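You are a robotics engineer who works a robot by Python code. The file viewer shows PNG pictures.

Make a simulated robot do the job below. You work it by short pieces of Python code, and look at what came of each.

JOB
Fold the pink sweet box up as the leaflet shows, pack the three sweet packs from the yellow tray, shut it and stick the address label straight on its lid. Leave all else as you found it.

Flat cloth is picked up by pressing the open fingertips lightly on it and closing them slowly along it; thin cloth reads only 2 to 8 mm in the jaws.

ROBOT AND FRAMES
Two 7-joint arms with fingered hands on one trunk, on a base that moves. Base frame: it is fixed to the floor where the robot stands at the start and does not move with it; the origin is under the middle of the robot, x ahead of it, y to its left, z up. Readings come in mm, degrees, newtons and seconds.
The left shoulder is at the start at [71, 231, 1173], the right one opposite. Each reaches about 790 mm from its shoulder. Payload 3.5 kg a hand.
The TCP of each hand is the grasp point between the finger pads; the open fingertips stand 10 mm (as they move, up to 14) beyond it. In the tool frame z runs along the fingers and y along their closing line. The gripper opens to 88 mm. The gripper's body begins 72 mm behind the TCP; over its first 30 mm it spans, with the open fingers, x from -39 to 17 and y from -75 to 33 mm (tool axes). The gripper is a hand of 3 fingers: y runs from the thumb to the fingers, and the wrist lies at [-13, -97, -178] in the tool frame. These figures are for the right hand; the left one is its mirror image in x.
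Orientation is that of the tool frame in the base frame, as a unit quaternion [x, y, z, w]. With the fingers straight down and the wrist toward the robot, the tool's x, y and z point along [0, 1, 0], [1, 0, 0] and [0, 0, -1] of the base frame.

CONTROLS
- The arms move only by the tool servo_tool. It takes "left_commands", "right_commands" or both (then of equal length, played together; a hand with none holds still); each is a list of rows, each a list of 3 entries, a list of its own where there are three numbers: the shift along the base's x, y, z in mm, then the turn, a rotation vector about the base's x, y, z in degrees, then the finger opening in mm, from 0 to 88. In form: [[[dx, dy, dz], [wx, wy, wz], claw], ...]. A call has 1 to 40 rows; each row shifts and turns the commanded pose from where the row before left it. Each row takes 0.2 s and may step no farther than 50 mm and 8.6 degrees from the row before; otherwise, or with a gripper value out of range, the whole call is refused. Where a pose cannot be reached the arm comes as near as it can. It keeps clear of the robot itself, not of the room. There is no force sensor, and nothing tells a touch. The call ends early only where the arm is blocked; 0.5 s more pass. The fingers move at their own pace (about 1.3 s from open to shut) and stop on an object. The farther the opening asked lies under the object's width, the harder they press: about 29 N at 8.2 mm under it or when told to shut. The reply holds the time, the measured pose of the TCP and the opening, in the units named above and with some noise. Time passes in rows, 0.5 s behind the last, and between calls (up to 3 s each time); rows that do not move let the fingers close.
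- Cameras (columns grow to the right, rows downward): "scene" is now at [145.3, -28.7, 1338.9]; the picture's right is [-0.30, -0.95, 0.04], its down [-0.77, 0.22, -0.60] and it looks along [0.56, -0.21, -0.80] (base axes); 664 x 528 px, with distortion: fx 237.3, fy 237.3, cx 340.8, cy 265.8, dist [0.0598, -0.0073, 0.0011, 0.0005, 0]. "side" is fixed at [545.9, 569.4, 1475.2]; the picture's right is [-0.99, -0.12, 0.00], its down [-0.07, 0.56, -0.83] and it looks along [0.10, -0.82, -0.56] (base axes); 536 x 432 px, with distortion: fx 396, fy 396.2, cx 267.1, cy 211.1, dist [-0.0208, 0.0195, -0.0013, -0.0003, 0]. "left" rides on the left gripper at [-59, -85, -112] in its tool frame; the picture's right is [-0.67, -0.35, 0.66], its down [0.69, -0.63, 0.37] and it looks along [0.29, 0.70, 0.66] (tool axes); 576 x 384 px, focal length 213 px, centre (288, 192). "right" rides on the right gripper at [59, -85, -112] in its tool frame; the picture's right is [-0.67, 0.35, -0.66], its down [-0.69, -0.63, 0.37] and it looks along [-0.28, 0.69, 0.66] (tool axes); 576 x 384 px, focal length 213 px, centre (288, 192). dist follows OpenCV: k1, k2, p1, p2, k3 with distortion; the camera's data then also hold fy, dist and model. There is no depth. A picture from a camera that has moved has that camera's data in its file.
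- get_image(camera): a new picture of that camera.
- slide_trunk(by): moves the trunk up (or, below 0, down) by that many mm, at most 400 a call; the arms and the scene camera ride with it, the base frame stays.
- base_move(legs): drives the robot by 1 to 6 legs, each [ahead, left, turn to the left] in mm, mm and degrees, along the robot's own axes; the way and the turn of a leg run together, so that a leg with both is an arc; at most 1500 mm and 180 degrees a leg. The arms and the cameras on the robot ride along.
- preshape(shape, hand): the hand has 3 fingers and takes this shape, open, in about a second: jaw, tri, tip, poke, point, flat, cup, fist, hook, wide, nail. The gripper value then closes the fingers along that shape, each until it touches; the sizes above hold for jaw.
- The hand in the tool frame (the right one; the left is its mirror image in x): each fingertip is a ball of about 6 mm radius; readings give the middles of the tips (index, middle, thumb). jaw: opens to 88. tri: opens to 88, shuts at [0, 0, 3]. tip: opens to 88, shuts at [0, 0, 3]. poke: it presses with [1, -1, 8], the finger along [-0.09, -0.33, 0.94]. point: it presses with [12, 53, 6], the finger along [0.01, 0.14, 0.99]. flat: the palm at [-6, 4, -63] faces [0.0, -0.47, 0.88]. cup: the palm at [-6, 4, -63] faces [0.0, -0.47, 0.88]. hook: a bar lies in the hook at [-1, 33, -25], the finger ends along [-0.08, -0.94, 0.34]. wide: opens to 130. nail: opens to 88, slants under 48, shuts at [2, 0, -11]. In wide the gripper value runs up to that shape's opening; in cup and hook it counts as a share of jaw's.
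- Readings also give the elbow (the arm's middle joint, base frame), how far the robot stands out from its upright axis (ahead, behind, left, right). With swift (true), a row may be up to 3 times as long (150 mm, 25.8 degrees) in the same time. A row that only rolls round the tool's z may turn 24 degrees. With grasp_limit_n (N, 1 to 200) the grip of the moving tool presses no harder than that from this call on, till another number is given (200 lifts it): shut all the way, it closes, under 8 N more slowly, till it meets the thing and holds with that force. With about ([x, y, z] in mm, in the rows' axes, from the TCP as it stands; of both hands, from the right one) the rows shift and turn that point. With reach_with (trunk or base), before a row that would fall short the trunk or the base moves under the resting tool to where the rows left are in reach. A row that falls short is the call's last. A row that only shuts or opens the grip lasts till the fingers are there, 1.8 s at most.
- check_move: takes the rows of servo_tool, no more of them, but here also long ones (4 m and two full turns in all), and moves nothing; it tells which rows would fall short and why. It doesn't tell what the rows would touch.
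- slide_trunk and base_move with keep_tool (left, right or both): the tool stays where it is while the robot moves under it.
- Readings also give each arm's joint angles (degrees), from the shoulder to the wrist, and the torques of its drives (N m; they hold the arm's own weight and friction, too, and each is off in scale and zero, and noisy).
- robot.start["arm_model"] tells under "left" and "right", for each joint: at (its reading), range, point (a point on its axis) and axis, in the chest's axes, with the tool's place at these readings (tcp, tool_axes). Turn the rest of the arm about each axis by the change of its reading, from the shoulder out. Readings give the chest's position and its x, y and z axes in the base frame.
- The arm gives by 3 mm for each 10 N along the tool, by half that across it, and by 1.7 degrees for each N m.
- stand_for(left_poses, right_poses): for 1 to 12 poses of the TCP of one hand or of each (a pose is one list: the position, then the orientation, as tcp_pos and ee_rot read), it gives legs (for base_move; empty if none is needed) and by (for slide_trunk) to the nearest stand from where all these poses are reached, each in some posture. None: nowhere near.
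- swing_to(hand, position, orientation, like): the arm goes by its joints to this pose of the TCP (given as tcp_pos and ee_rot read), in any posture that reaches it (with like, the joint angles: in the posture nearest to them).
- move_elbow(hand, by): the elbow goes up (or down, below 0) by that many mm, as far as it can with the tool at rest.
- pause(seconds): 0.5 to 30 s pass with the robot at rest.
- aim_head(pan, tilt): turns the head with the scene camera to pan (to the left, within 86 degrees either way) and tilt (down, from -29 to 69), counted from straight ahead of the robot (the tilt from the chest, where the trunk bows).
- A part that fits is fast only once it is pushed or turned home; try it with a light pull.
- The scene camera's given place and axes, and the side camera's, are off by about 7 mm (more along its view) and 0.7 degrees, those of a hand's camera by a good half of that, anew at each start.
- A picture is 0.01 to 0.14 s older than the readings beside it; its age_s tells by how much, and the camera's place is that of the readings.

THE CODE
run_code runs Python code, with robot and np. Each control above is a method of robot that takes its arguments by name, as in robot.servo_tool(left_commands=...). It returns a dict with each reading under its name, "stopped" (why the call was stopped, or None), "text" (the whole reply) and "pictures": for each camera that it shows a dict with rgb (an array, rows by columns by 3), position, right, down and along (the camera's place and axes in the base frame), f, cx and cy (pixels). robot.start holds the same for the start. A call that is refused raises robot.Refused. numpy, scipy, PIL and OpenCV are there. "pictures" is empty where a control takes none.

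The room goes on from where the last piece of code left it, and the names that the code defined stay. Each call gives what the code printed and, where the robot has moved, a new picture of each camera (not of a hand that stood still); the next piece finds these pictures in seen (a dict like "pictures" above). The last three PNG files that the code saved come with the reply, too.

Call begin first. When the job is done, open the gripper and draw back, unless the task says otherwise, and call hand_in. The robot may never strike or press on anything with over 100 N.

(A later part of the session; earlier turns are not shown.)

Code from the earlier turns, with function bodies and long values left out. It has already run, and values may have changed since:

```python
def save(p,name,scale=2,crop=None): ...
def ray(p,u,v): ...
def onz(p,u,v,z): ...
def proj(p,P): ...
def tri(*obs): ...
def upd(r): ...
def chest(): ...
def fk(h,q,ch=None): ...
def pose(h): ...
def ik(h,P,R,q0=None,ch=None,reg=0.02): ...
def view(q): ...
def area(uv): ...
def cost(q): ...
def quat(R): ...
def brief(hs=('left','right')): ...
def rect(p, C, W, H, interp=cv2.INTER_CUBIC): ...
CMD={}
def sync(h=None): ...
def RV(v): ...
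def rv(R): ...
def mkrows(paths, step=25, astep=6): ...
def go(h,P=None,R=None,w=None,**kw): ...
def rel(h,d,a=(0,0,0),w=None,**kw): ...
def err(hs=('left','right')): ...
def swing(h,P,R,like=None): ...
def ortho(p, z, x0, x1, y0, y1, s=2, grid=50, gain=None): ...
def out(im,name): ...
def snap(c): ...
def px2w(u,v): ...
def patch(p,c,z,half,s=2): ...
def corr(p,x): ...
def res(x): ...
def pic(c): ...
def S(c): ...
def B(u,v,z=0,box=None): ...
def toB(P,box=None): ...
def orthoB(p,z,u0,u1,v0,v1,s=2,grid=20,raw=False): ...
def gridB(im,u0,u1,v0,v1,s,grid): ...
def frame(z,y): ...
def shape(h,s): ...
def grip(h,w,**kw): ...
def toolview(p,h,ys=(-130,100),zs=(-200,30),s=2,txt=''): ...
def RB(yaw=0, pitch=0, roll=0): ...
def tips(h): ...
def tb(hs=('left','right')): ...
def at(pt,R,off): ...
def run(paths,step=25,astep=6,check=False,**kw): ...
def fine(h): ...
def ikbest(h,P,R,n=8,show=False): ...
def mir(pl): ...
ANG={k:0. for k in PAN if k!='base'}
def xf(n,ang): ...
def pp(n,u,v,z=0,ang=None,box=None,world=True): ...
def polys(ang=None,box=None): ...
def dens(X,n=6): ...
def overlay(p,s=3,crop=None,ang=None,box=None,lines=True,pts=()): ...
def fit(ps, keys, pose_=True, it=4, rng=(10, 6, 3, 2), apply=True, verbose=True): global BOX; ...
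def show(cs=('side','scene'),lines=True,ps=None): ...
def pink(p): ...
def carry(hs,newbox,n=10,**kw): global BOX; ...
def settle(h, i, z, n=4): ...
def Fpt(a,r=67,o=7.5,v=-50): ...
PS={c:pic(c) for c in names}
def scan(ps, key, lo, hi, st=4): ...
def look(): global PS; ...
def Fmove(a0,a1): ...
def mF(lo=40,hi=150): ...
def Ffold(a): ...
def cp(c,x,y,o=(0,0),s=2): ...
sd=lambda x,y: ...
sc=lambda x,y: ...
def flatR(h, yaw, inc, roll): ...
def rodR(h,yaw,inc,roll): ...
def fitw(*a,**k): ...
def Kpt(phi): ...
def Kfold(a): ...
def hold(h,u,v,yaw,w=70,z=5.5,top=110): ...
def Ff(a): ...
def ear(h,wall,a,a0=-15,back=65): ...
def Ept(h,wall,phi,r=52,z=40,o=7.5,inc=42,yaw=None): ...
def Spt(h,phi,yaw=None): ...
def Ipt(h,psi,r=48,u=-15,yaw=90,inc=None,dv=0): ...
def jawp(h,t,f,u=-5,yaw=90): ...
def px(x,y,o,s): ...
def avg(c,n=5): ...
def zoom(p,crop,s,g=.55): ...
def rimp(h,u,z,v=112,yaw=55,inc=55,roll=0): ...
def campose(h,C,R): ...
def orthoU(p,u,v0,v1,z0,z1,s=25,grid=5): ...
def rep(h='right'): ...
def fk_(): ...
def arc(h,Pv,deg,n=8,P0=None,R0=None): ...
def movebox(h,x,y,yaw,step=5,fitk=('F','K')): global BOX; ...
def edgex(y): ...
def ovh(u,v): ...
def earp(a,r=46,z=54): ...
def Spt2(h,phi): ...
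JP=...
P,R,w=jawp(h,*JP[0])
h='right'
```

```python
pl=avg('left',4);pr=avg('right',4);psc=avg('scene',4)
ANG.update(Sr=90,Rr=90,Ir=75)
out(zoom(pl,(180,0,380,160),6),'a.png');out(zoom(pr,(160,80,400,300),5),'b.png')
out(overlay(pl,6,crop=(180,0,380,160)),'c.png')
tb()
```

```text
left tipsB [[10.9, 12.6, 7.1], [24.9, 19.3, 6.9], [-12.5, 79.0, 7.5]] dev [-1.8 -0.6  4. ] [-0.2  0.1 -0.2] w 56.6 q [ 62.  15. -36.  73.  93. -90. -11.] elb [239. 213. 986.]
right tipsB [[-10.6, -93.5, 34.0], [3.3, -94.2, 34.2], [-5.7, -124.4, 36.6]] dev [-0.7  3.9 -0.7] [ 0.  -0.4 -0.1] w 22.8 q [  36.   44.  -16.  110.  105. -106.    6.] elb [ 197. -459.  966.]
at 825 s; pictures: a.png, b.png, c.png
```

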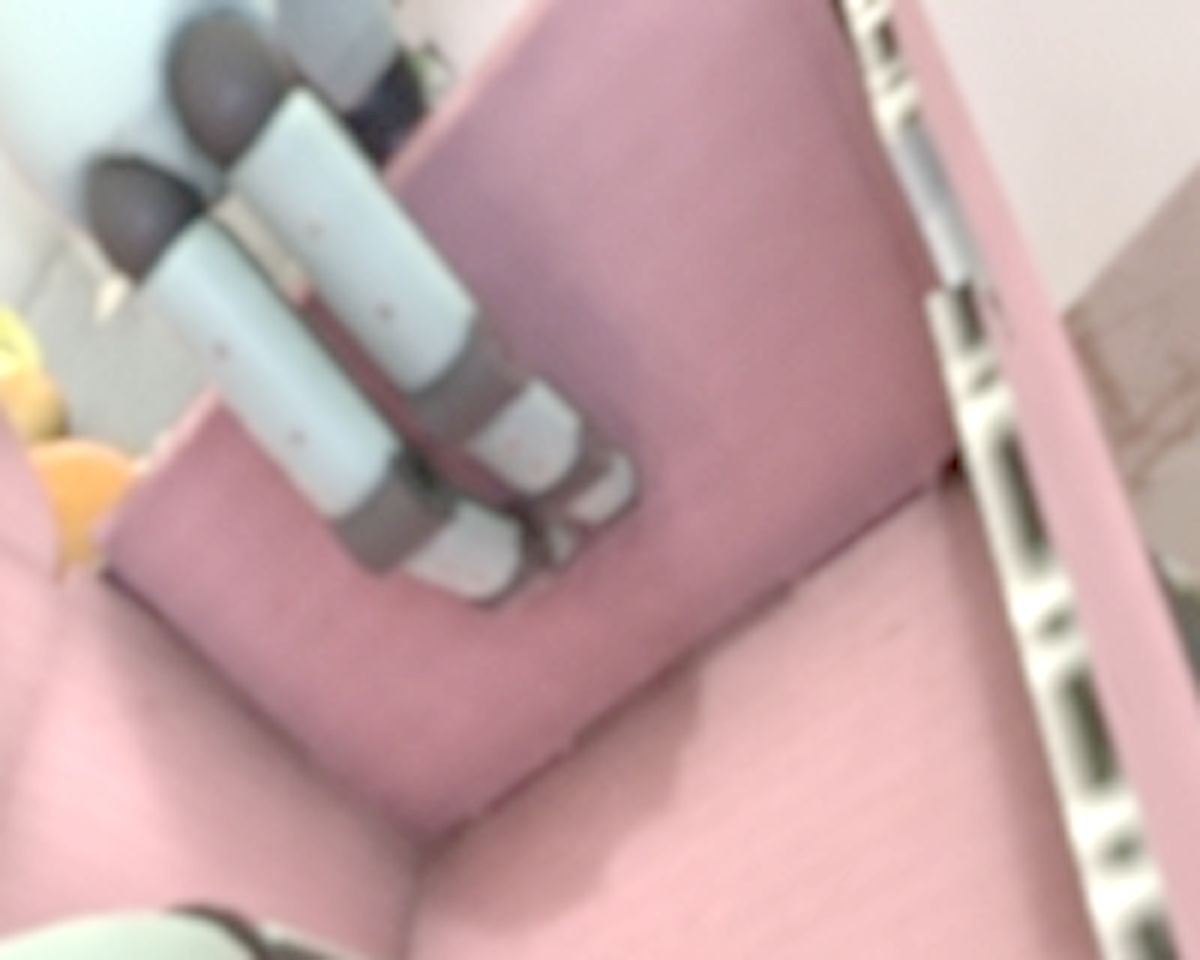

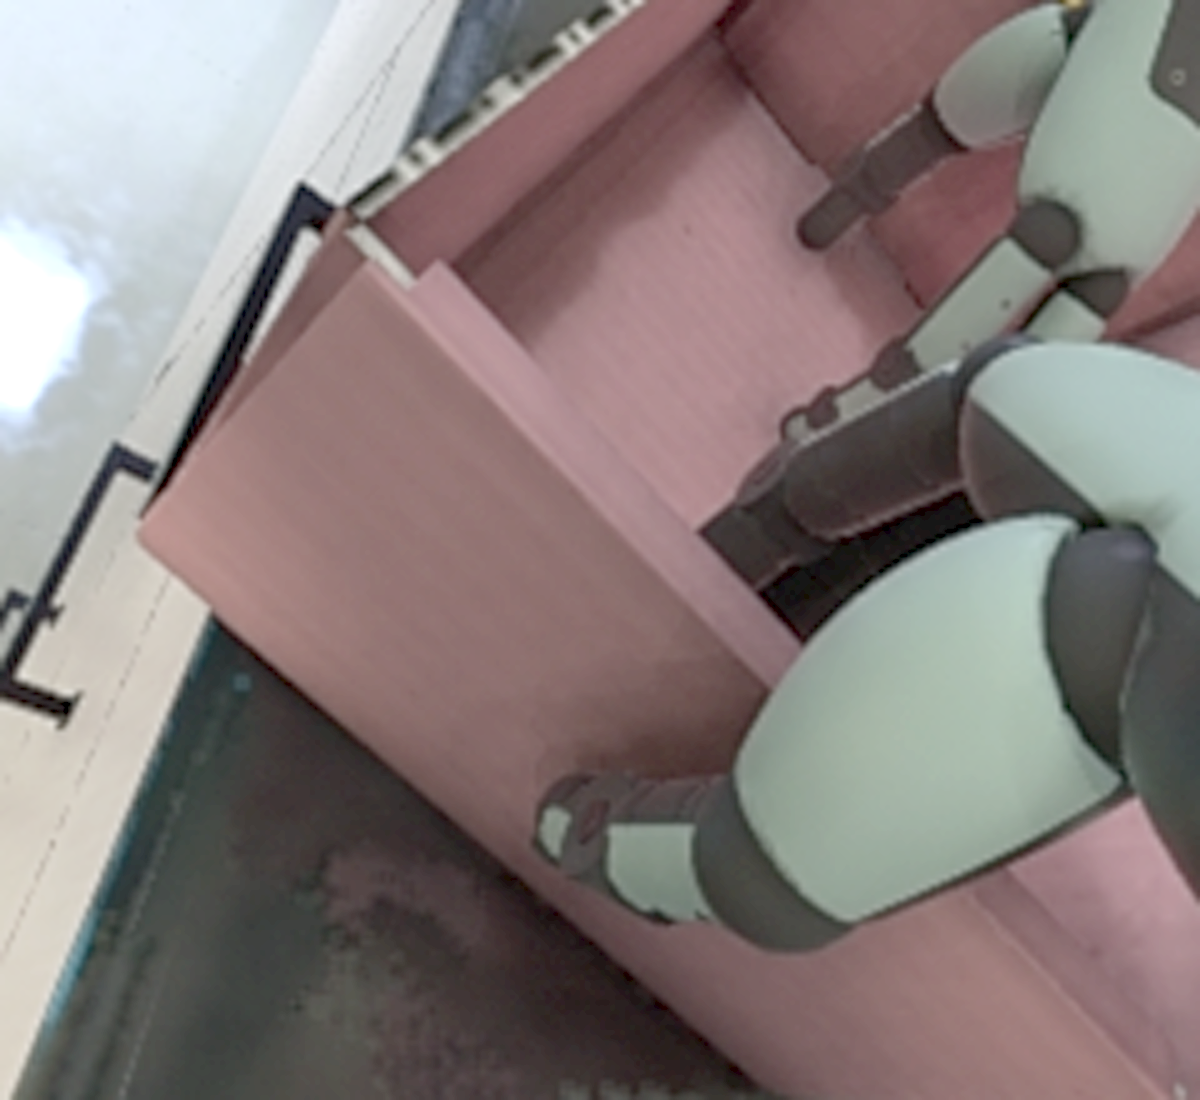

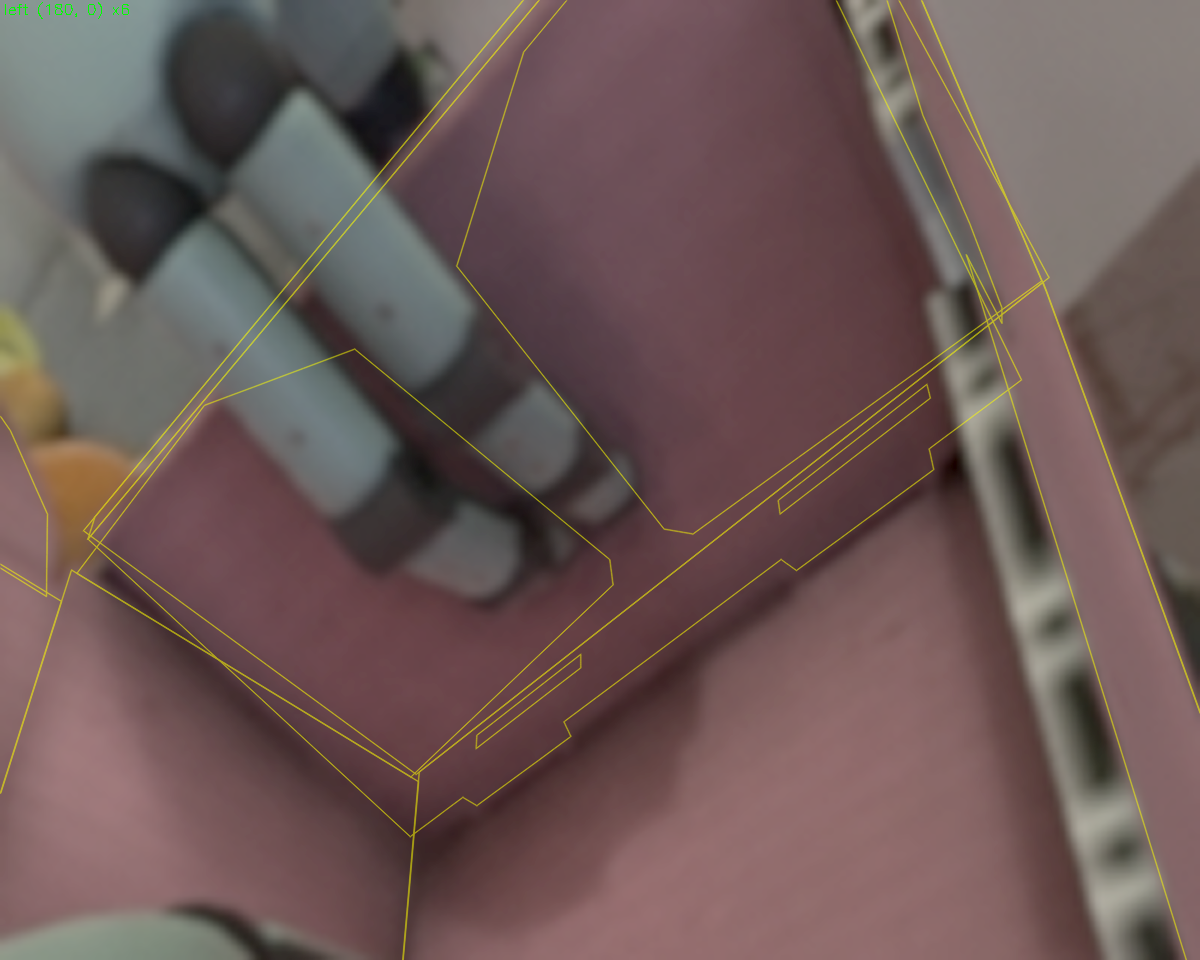

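```python
h='right'
go(h,CMD[h][0]+B(0,1.5,1.5)-B(0,0,0))
grip(h,0,grasp_limit_n=20)
tb()
upd(robot.pause(seconds=1));tb(['right'])
pl=avg('left',3);pr=avg('right',3)
out(zoom(pl,(180,0,380,160),5),'a.png');out(zoom(pr,(160,80,400,300),4),'b.png')
```

```text
left tipsB [[10.9, 12.2, 7.1], [24.9, 18.9, 6.9], [-12.4, 78.7, 7.5]] dev [-1.6 -1.   4. ] [-0.2 -0.  -0.3] w 56.6 q [ 62.  15. -36.  73.  93. -90. -11.] elb [239. 213. 986.]
right tipsB [[-10.8, -97.8, 35.2], [3.3, -96.5, 36.0], [-5.8, -124.1, 39.1]] dev [-1.   1.3 -1. ] [-0.1 -0.5  0.1] w 20.1 q [  36.   44.  -16.  110.  105. -106.    6.] elb [ 198. -460.  961.]
right tipsB [[-11.1, -100.4, 35.4], [3.8, -97.5, 35.9], [-5.7, -124.4, 39.1]] dev [-0.9  1.  -0.9] [ 0.  -0.5 -0.1] w 17.9 q [  36.   44.  -16.  110.  105. -106.    6.] elb [ 198. -460.  961.]
at 828 s; pictures: scene, right, side, a.png, b.png
```

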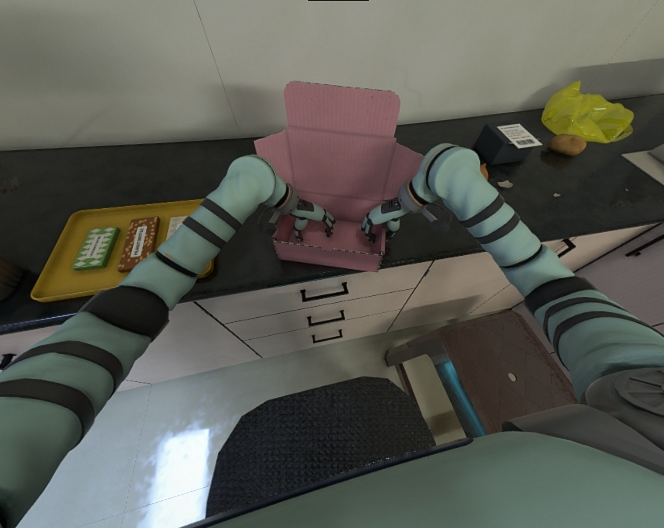

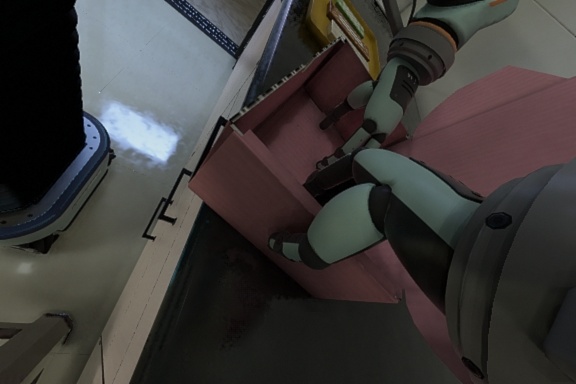

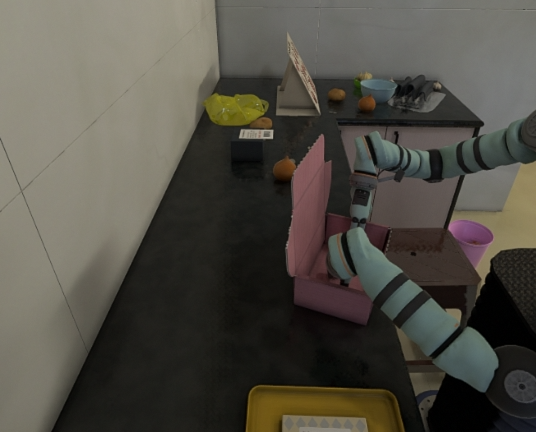

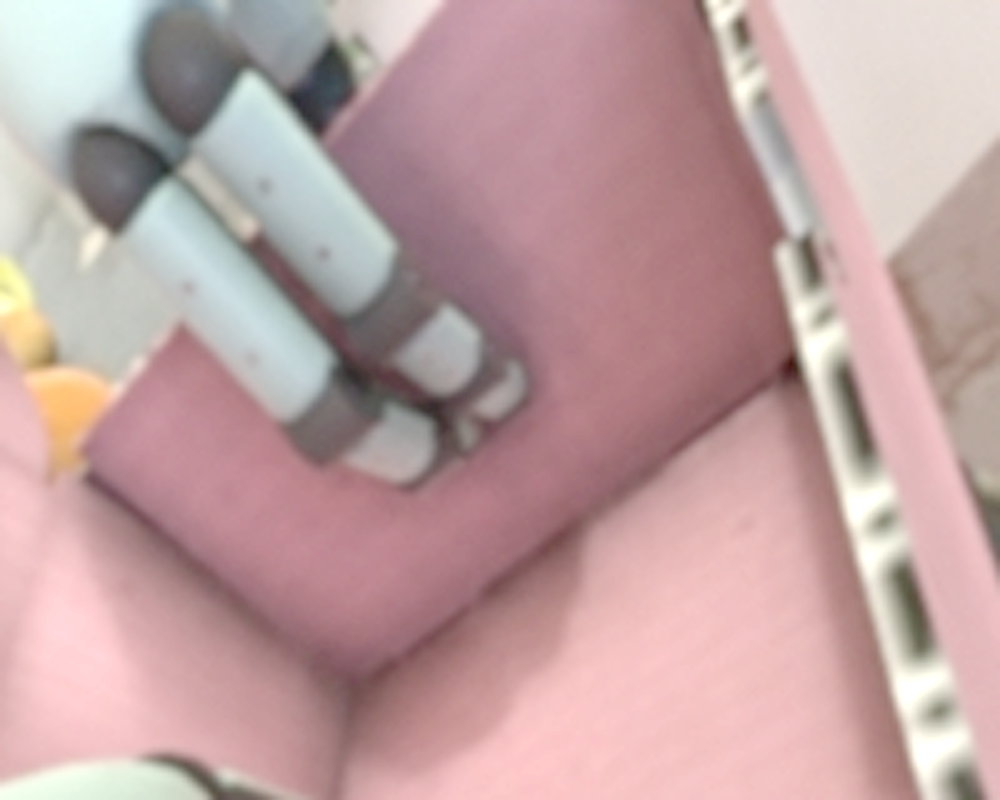

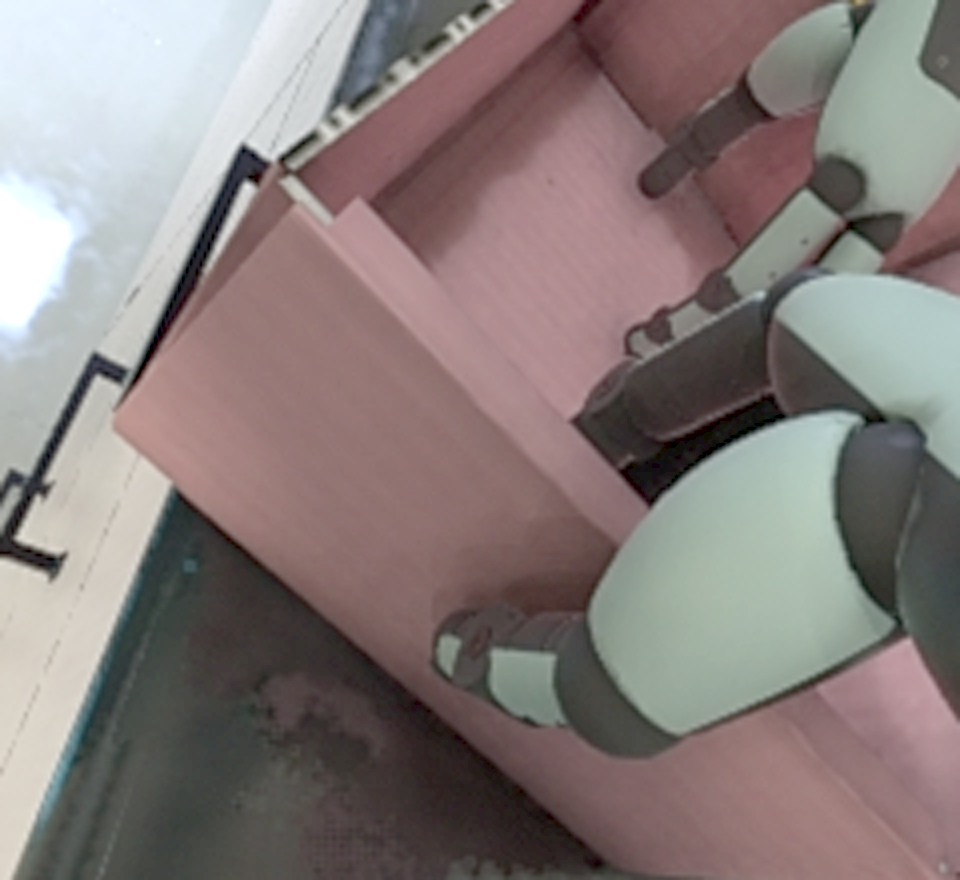

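```python
h='right'
for k in range(3):
    go(h,CMD[h][0]+B(0,-0.8,0.5)-B(0,0,0),w=0)
    upd(robot.pause(seconds=1));tb(['right'])
pl=avg('left',3);pr=avg('right',3)
out(zoom(pl,(180,0,380,160),5),'a.png');out(zoom(pr,(160,80,400,300),4),'b.png')
```

```text
right tipsB [[-14.0, -107.1, 36.5], [4.5, -106.5, 35.9], [-6.7, -122.5, 37.2]] dev [-0.4  1.1 -1.8] [ 0.  -0.5 -0.2] w 6.2 q [  36.   44.  -16.  110.  105. -106.    6.] elb [ 197. -462.  964.]
right tipsB [[-10.5, -107.5, 37.8], [4.4, -106.4, 38.0], [-5.7, -123.7, 39.2]] dev [ 0.3  0.9 -0.7] [ 0.  -0.5 -0.1] w 7.3 q [  36.   44.  -15.  110.  105. -106.    6.] elb [ 195. -459.  964.]
right tipsB [[-10.5, -107.5, 37.8], [4.4, -106.4, 38.0], [-5.7, -123.7, 39.2]] dev [ 0.3  1.7 -1.2] [ 0.  -0.5 -0.1] w 7.3 q [  36.   44.  -15.  110.  105. -106.    6.] elb [ 195. -459.  964.]
at 834 s; pictures: scene, right, side, a.png, b.png
```

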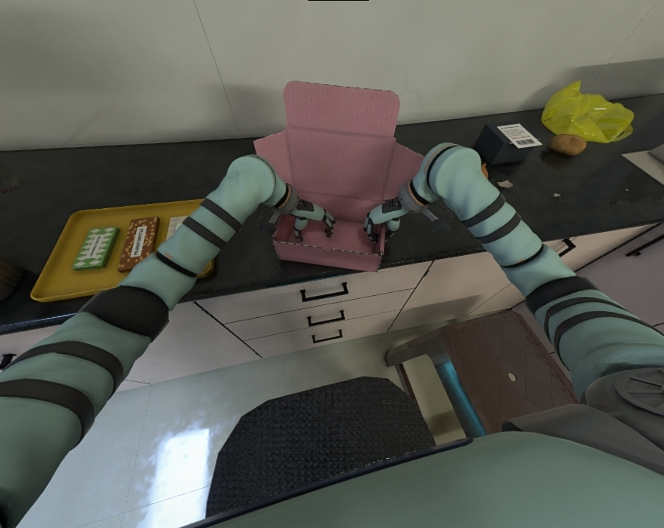

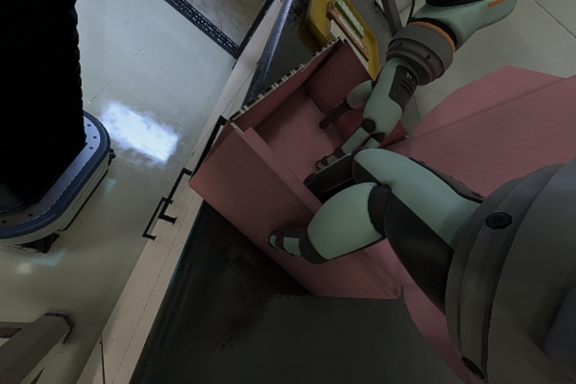

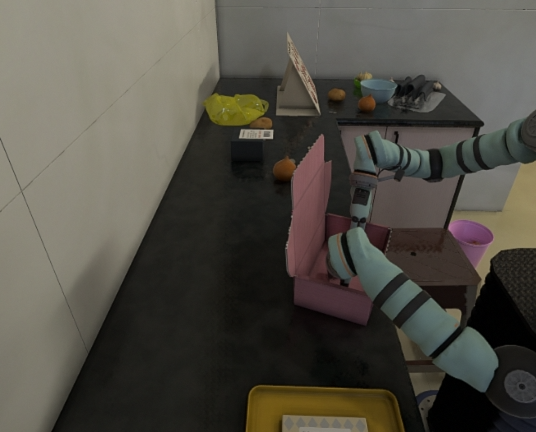

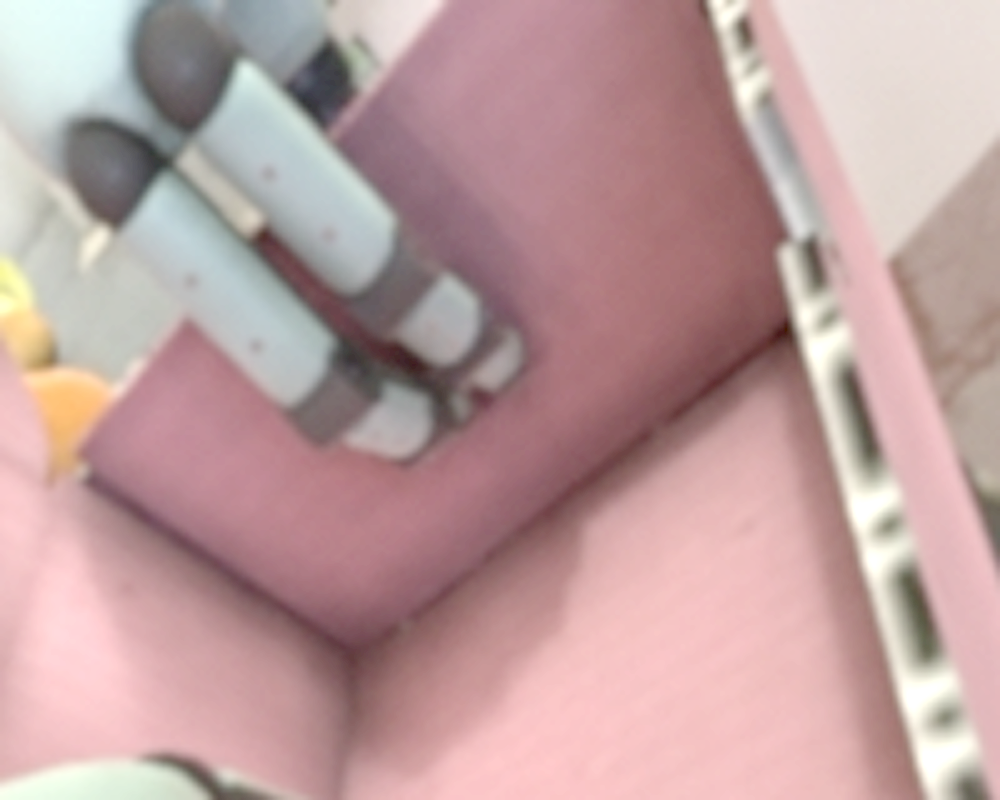

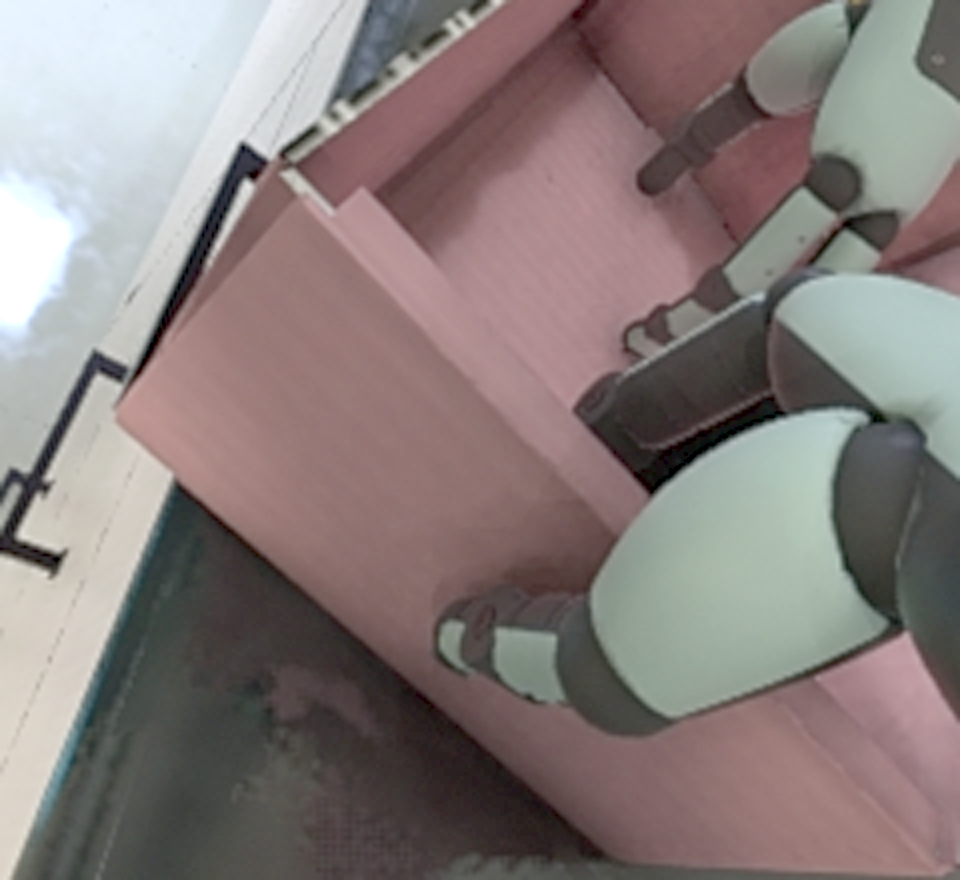

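```python
h='right'
ims=[]
def snap(c='left',crop=(200,50,360,160),s=4):
    p=avg(c,3);return zoom(p,crop,s)
ims.append(snap())
go(h,CMD[h][0]+B(0,1,-6)-B(0,0,0),w=0,step=2);tb(['right']);ims.append(snap())
for w in (11,15,22,32):
    # keep the thumb on the outer wall while opening
    grip(h,w);tb(['right']);ims.append(snap())
import numpy as np
def grid(ims,nc=2):
    ims=[np.array(i) for i in ims]
    while len(ims)%nc: ims.append(np.zeros_like(ims[0]))
    return np.vstack([np.hstack(ims[i:i+nc]) for i in range(0,len(ims),nc)])
out(grid(ims),'a.png')
```

```text
right tipsB [[-12.5, -105.8, 36.1], [2.9, -105.3, 37.5], [-7.6, -121.9, 37.5]] dev [-1.6  2.4  3.1] [ 0.  -0.4 -0.1] w 7.1 q [  36.   44.  -15.  109.  105. -106.    6.] elb [ 199. -458.  963.]
right tipsB [[-12.0, -104.7, 32.4], [3.5, -104.6, 32.6], [-5.3, -125.6, 33.5]] dev [-0.7  1.3 -0.7] [ 0.  -0.5 -0.1] w 11.1 q [  36.   44.  -16.  109.  105. -106.    6.] elb [ 194. -459.  961.]
right tipsB [[-11.1, -101.9, 30.8], [2.9, -102.0, 31.9], [-7.2, -127.7, 34.0]] dev [-0.8  1.  -0.8] [ 0.  -0.5 -0.1] w 16.0 q [  36.   44.  -16.  109.  105. -106.    6.] elb [ 194. -459.  961.]
right tipsB [[-10.4, -96.8, 30.8], [3.6, -96.9, 30.4], [-5.9, -130.2, 33.6]] dev [-0.7  1.  -0.7] [ 0.  -0.5 -0.1] w 21.6 q [  36.   44.  -16.  109.  105. -106.    6.] elb [ 194. -459.  961.]
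right tipsB [[-11.4, -91.0, 30.1], [2.9, -91.5, 30.3], [-5.9, -135.0, 33.9]] dev [-0.7  1.  -0.7] [ 0.  -0.5 -0.1] w 31.1 q [  36.   44.  -16.  109.  105. -106.    6.] elb [ 194. -459.  961.]
at 837 s; pictures: scene, right, side, a.png
```

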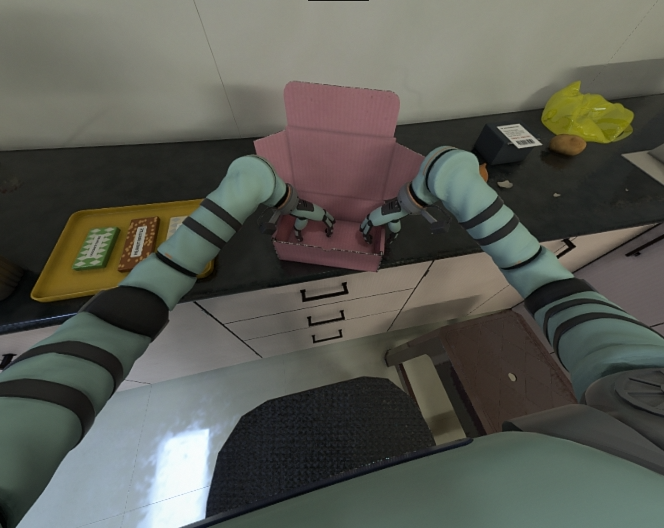

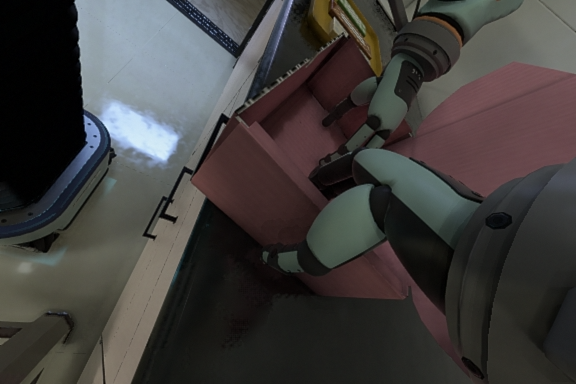

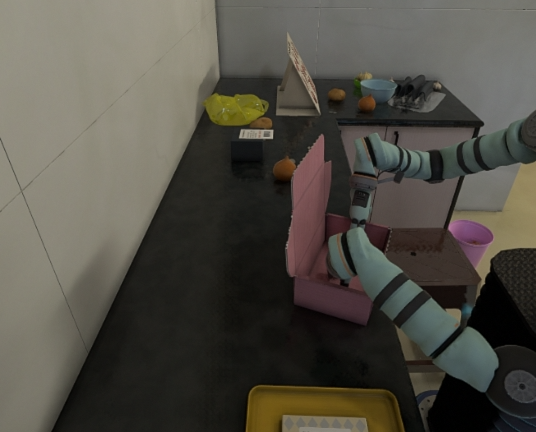

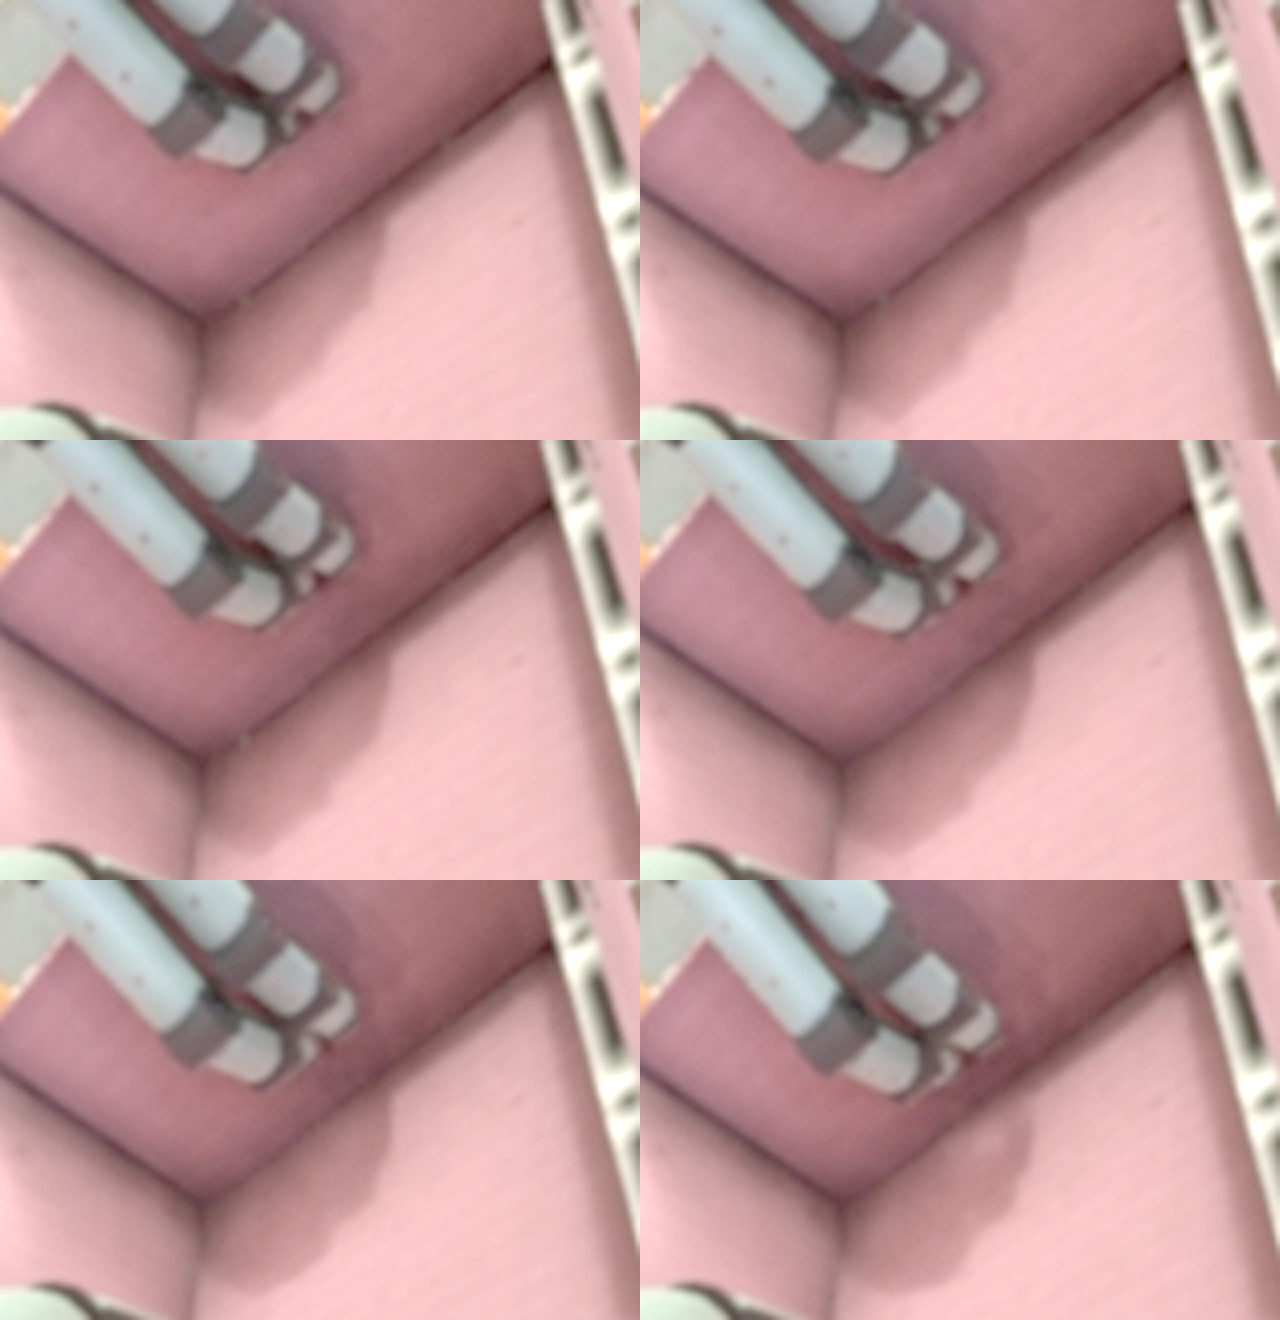

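```python
h='right'
ims=[snap(crop=(180,0,380,160),s=3)]
go(h,CMD[h][0]+[0,0,12],step=3);ims.append(snap(crop=(180,0,380,160),s=3))
go(h,CMD[h][0]+[0,0,65],step=10);ims.append(snap(crop=(180,0,380,160),s=3))
tb()
out(grid(ims),'a.png')
pr=avg('right',3);out(zoom(pr,(160,80,440,330),4),'b.png')
out(zoom(avg('scene',3),(260,150,460,290),5),'c.png')
```

```text
left tipsB [[11.5, 12.5, 8.5], [25.5, 19.2, 8.3], [-11.5, 78.9, 8.8]] dev [-1.2 -0.8  5.4] [-0.2 -0.  -0.2] w 56.8 q [ 62.  15. -36.  73.  93. -90. -11.] elb [239. 213. 986.]
right tipsB [[-10.3, -93.1, 106.0], [4.0, -93.6, 106.2], [-4.8, -137.0, 109.8]] dev [ 0.4 -1.1 -1.8] [ 0.  -0.5 -0.1] w 31.6 q [  45.   52.  -16.  112.  116. -110.   15.] elb [ 223. -480. 1015.]
at 840 s; pictures: scene, right, side, a.png, b.png, c.png
```

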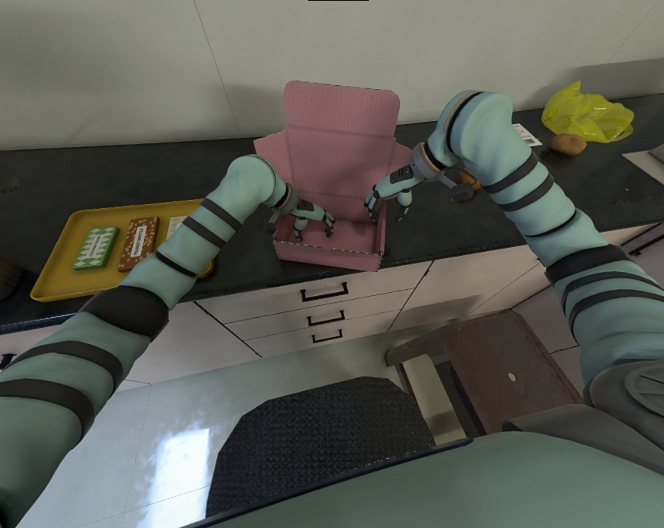

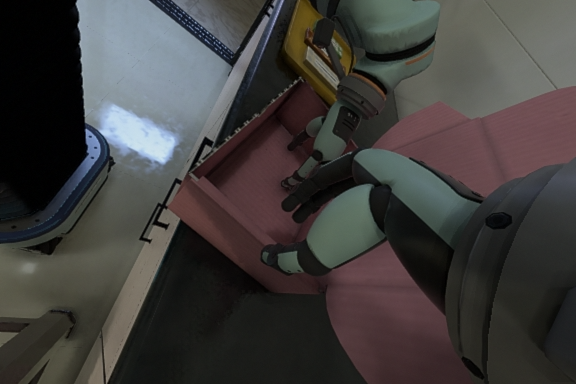

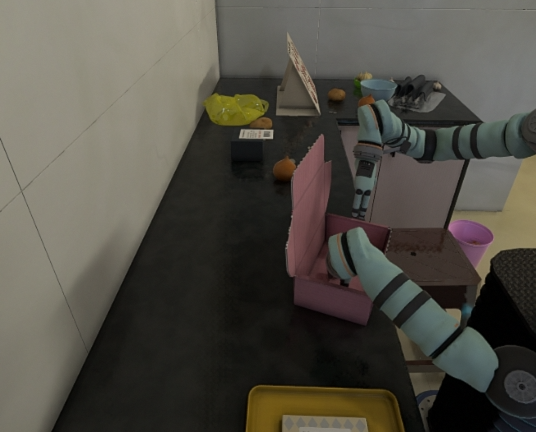

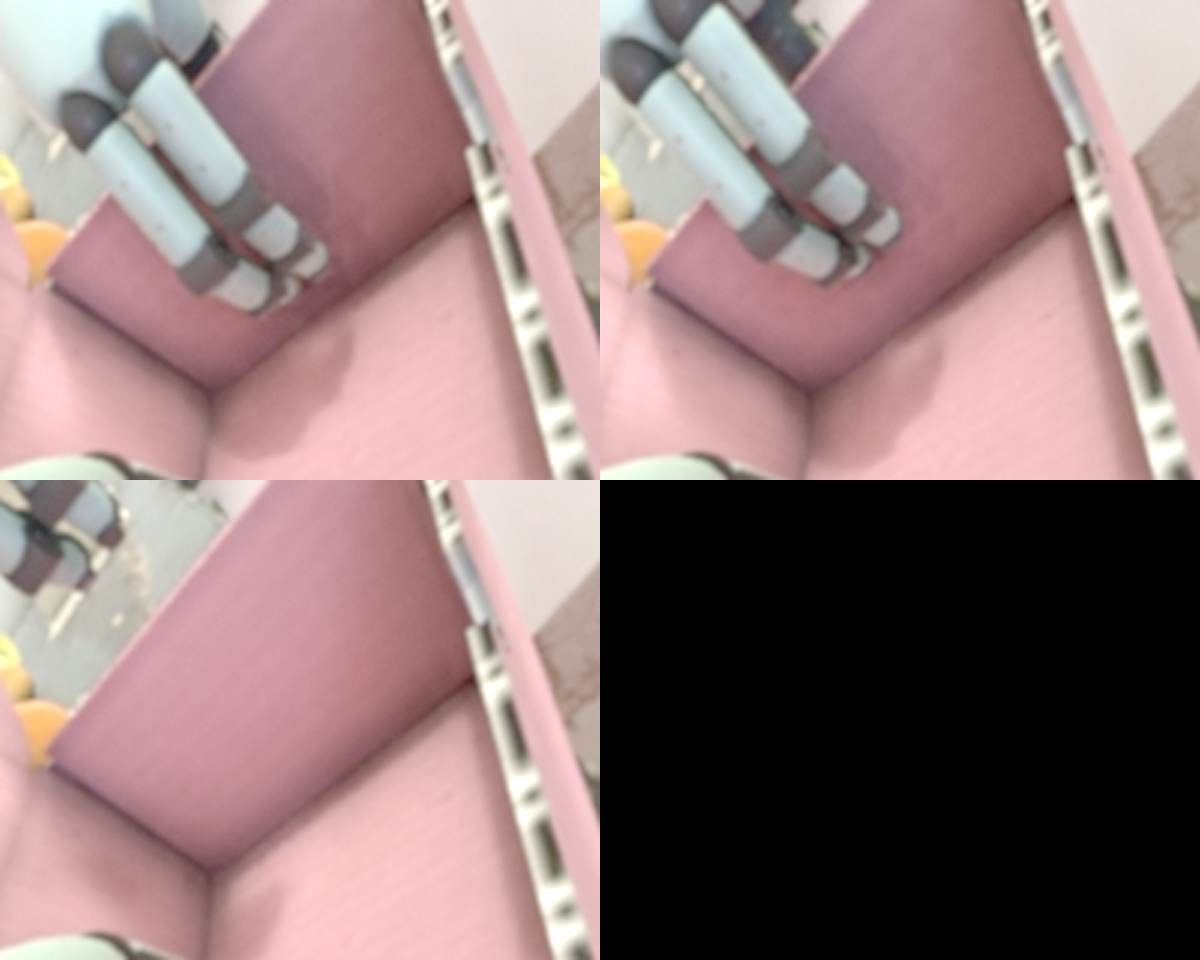

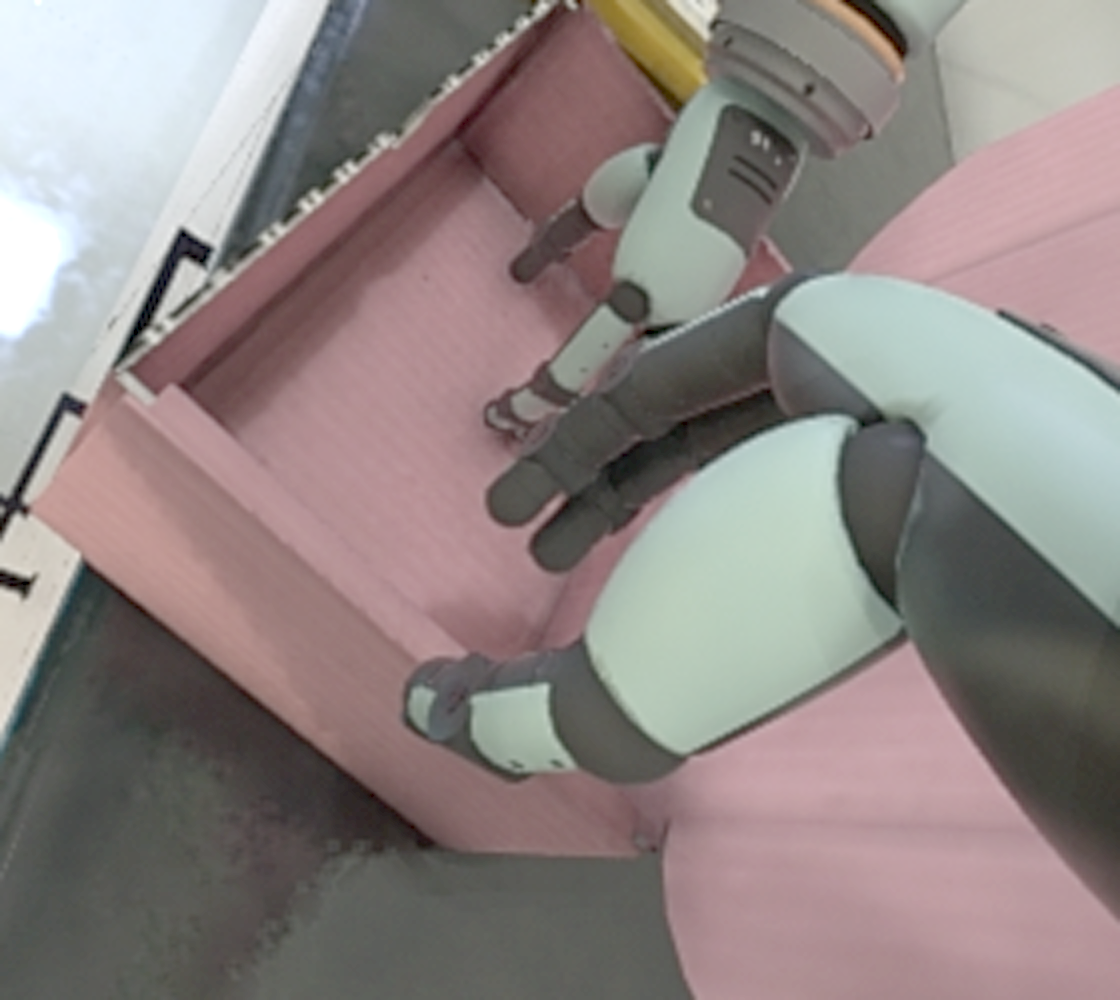

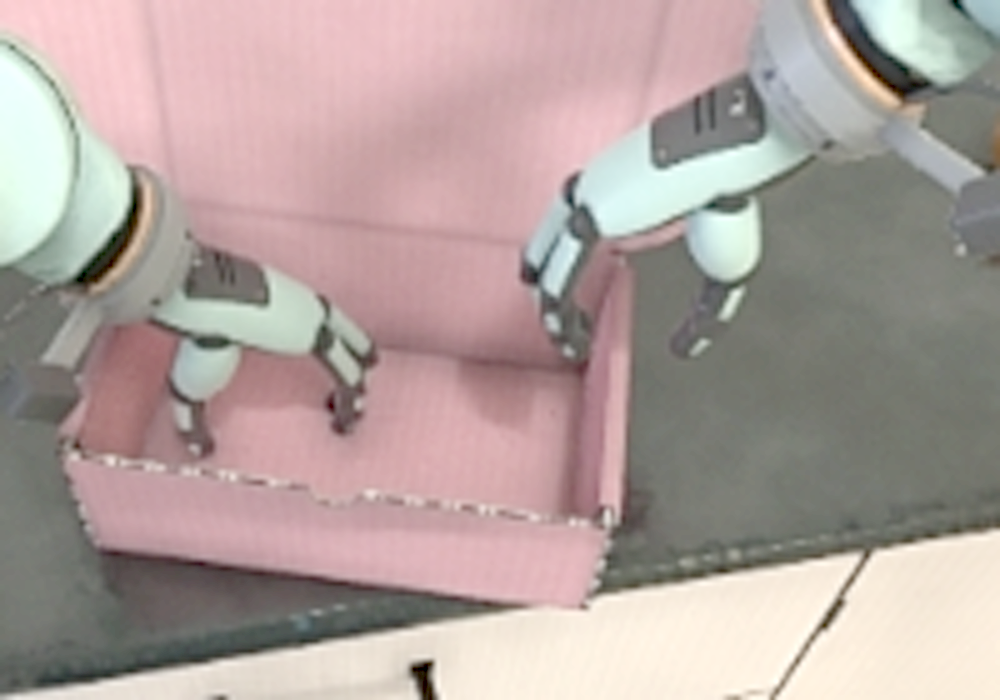

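```python
ANG.update(Sr=90,Rr=88,Ir=92)
go('left',B(5,50,20),step=4);go('left',B(0,60,130),step=20)
ps=look();fitw(ps,['F','K'],pose_=True)
show(('scene',),ps=PS)
pr=avg('right',3);out(zoom(pr,(220,60,400,220),6),'b.png')
pl=avg('left',3);out(zoom(pl,(0,0,576,384),2),'c.png')
```

```text
fit [ 449.5 -106.7  -15.6] {'F': np.float64(87.5), 'K': np.float64(84.4)} n 775 med 0.54
at 843 s; pictures: scene, left, side, a.png, b.png, c.png
```

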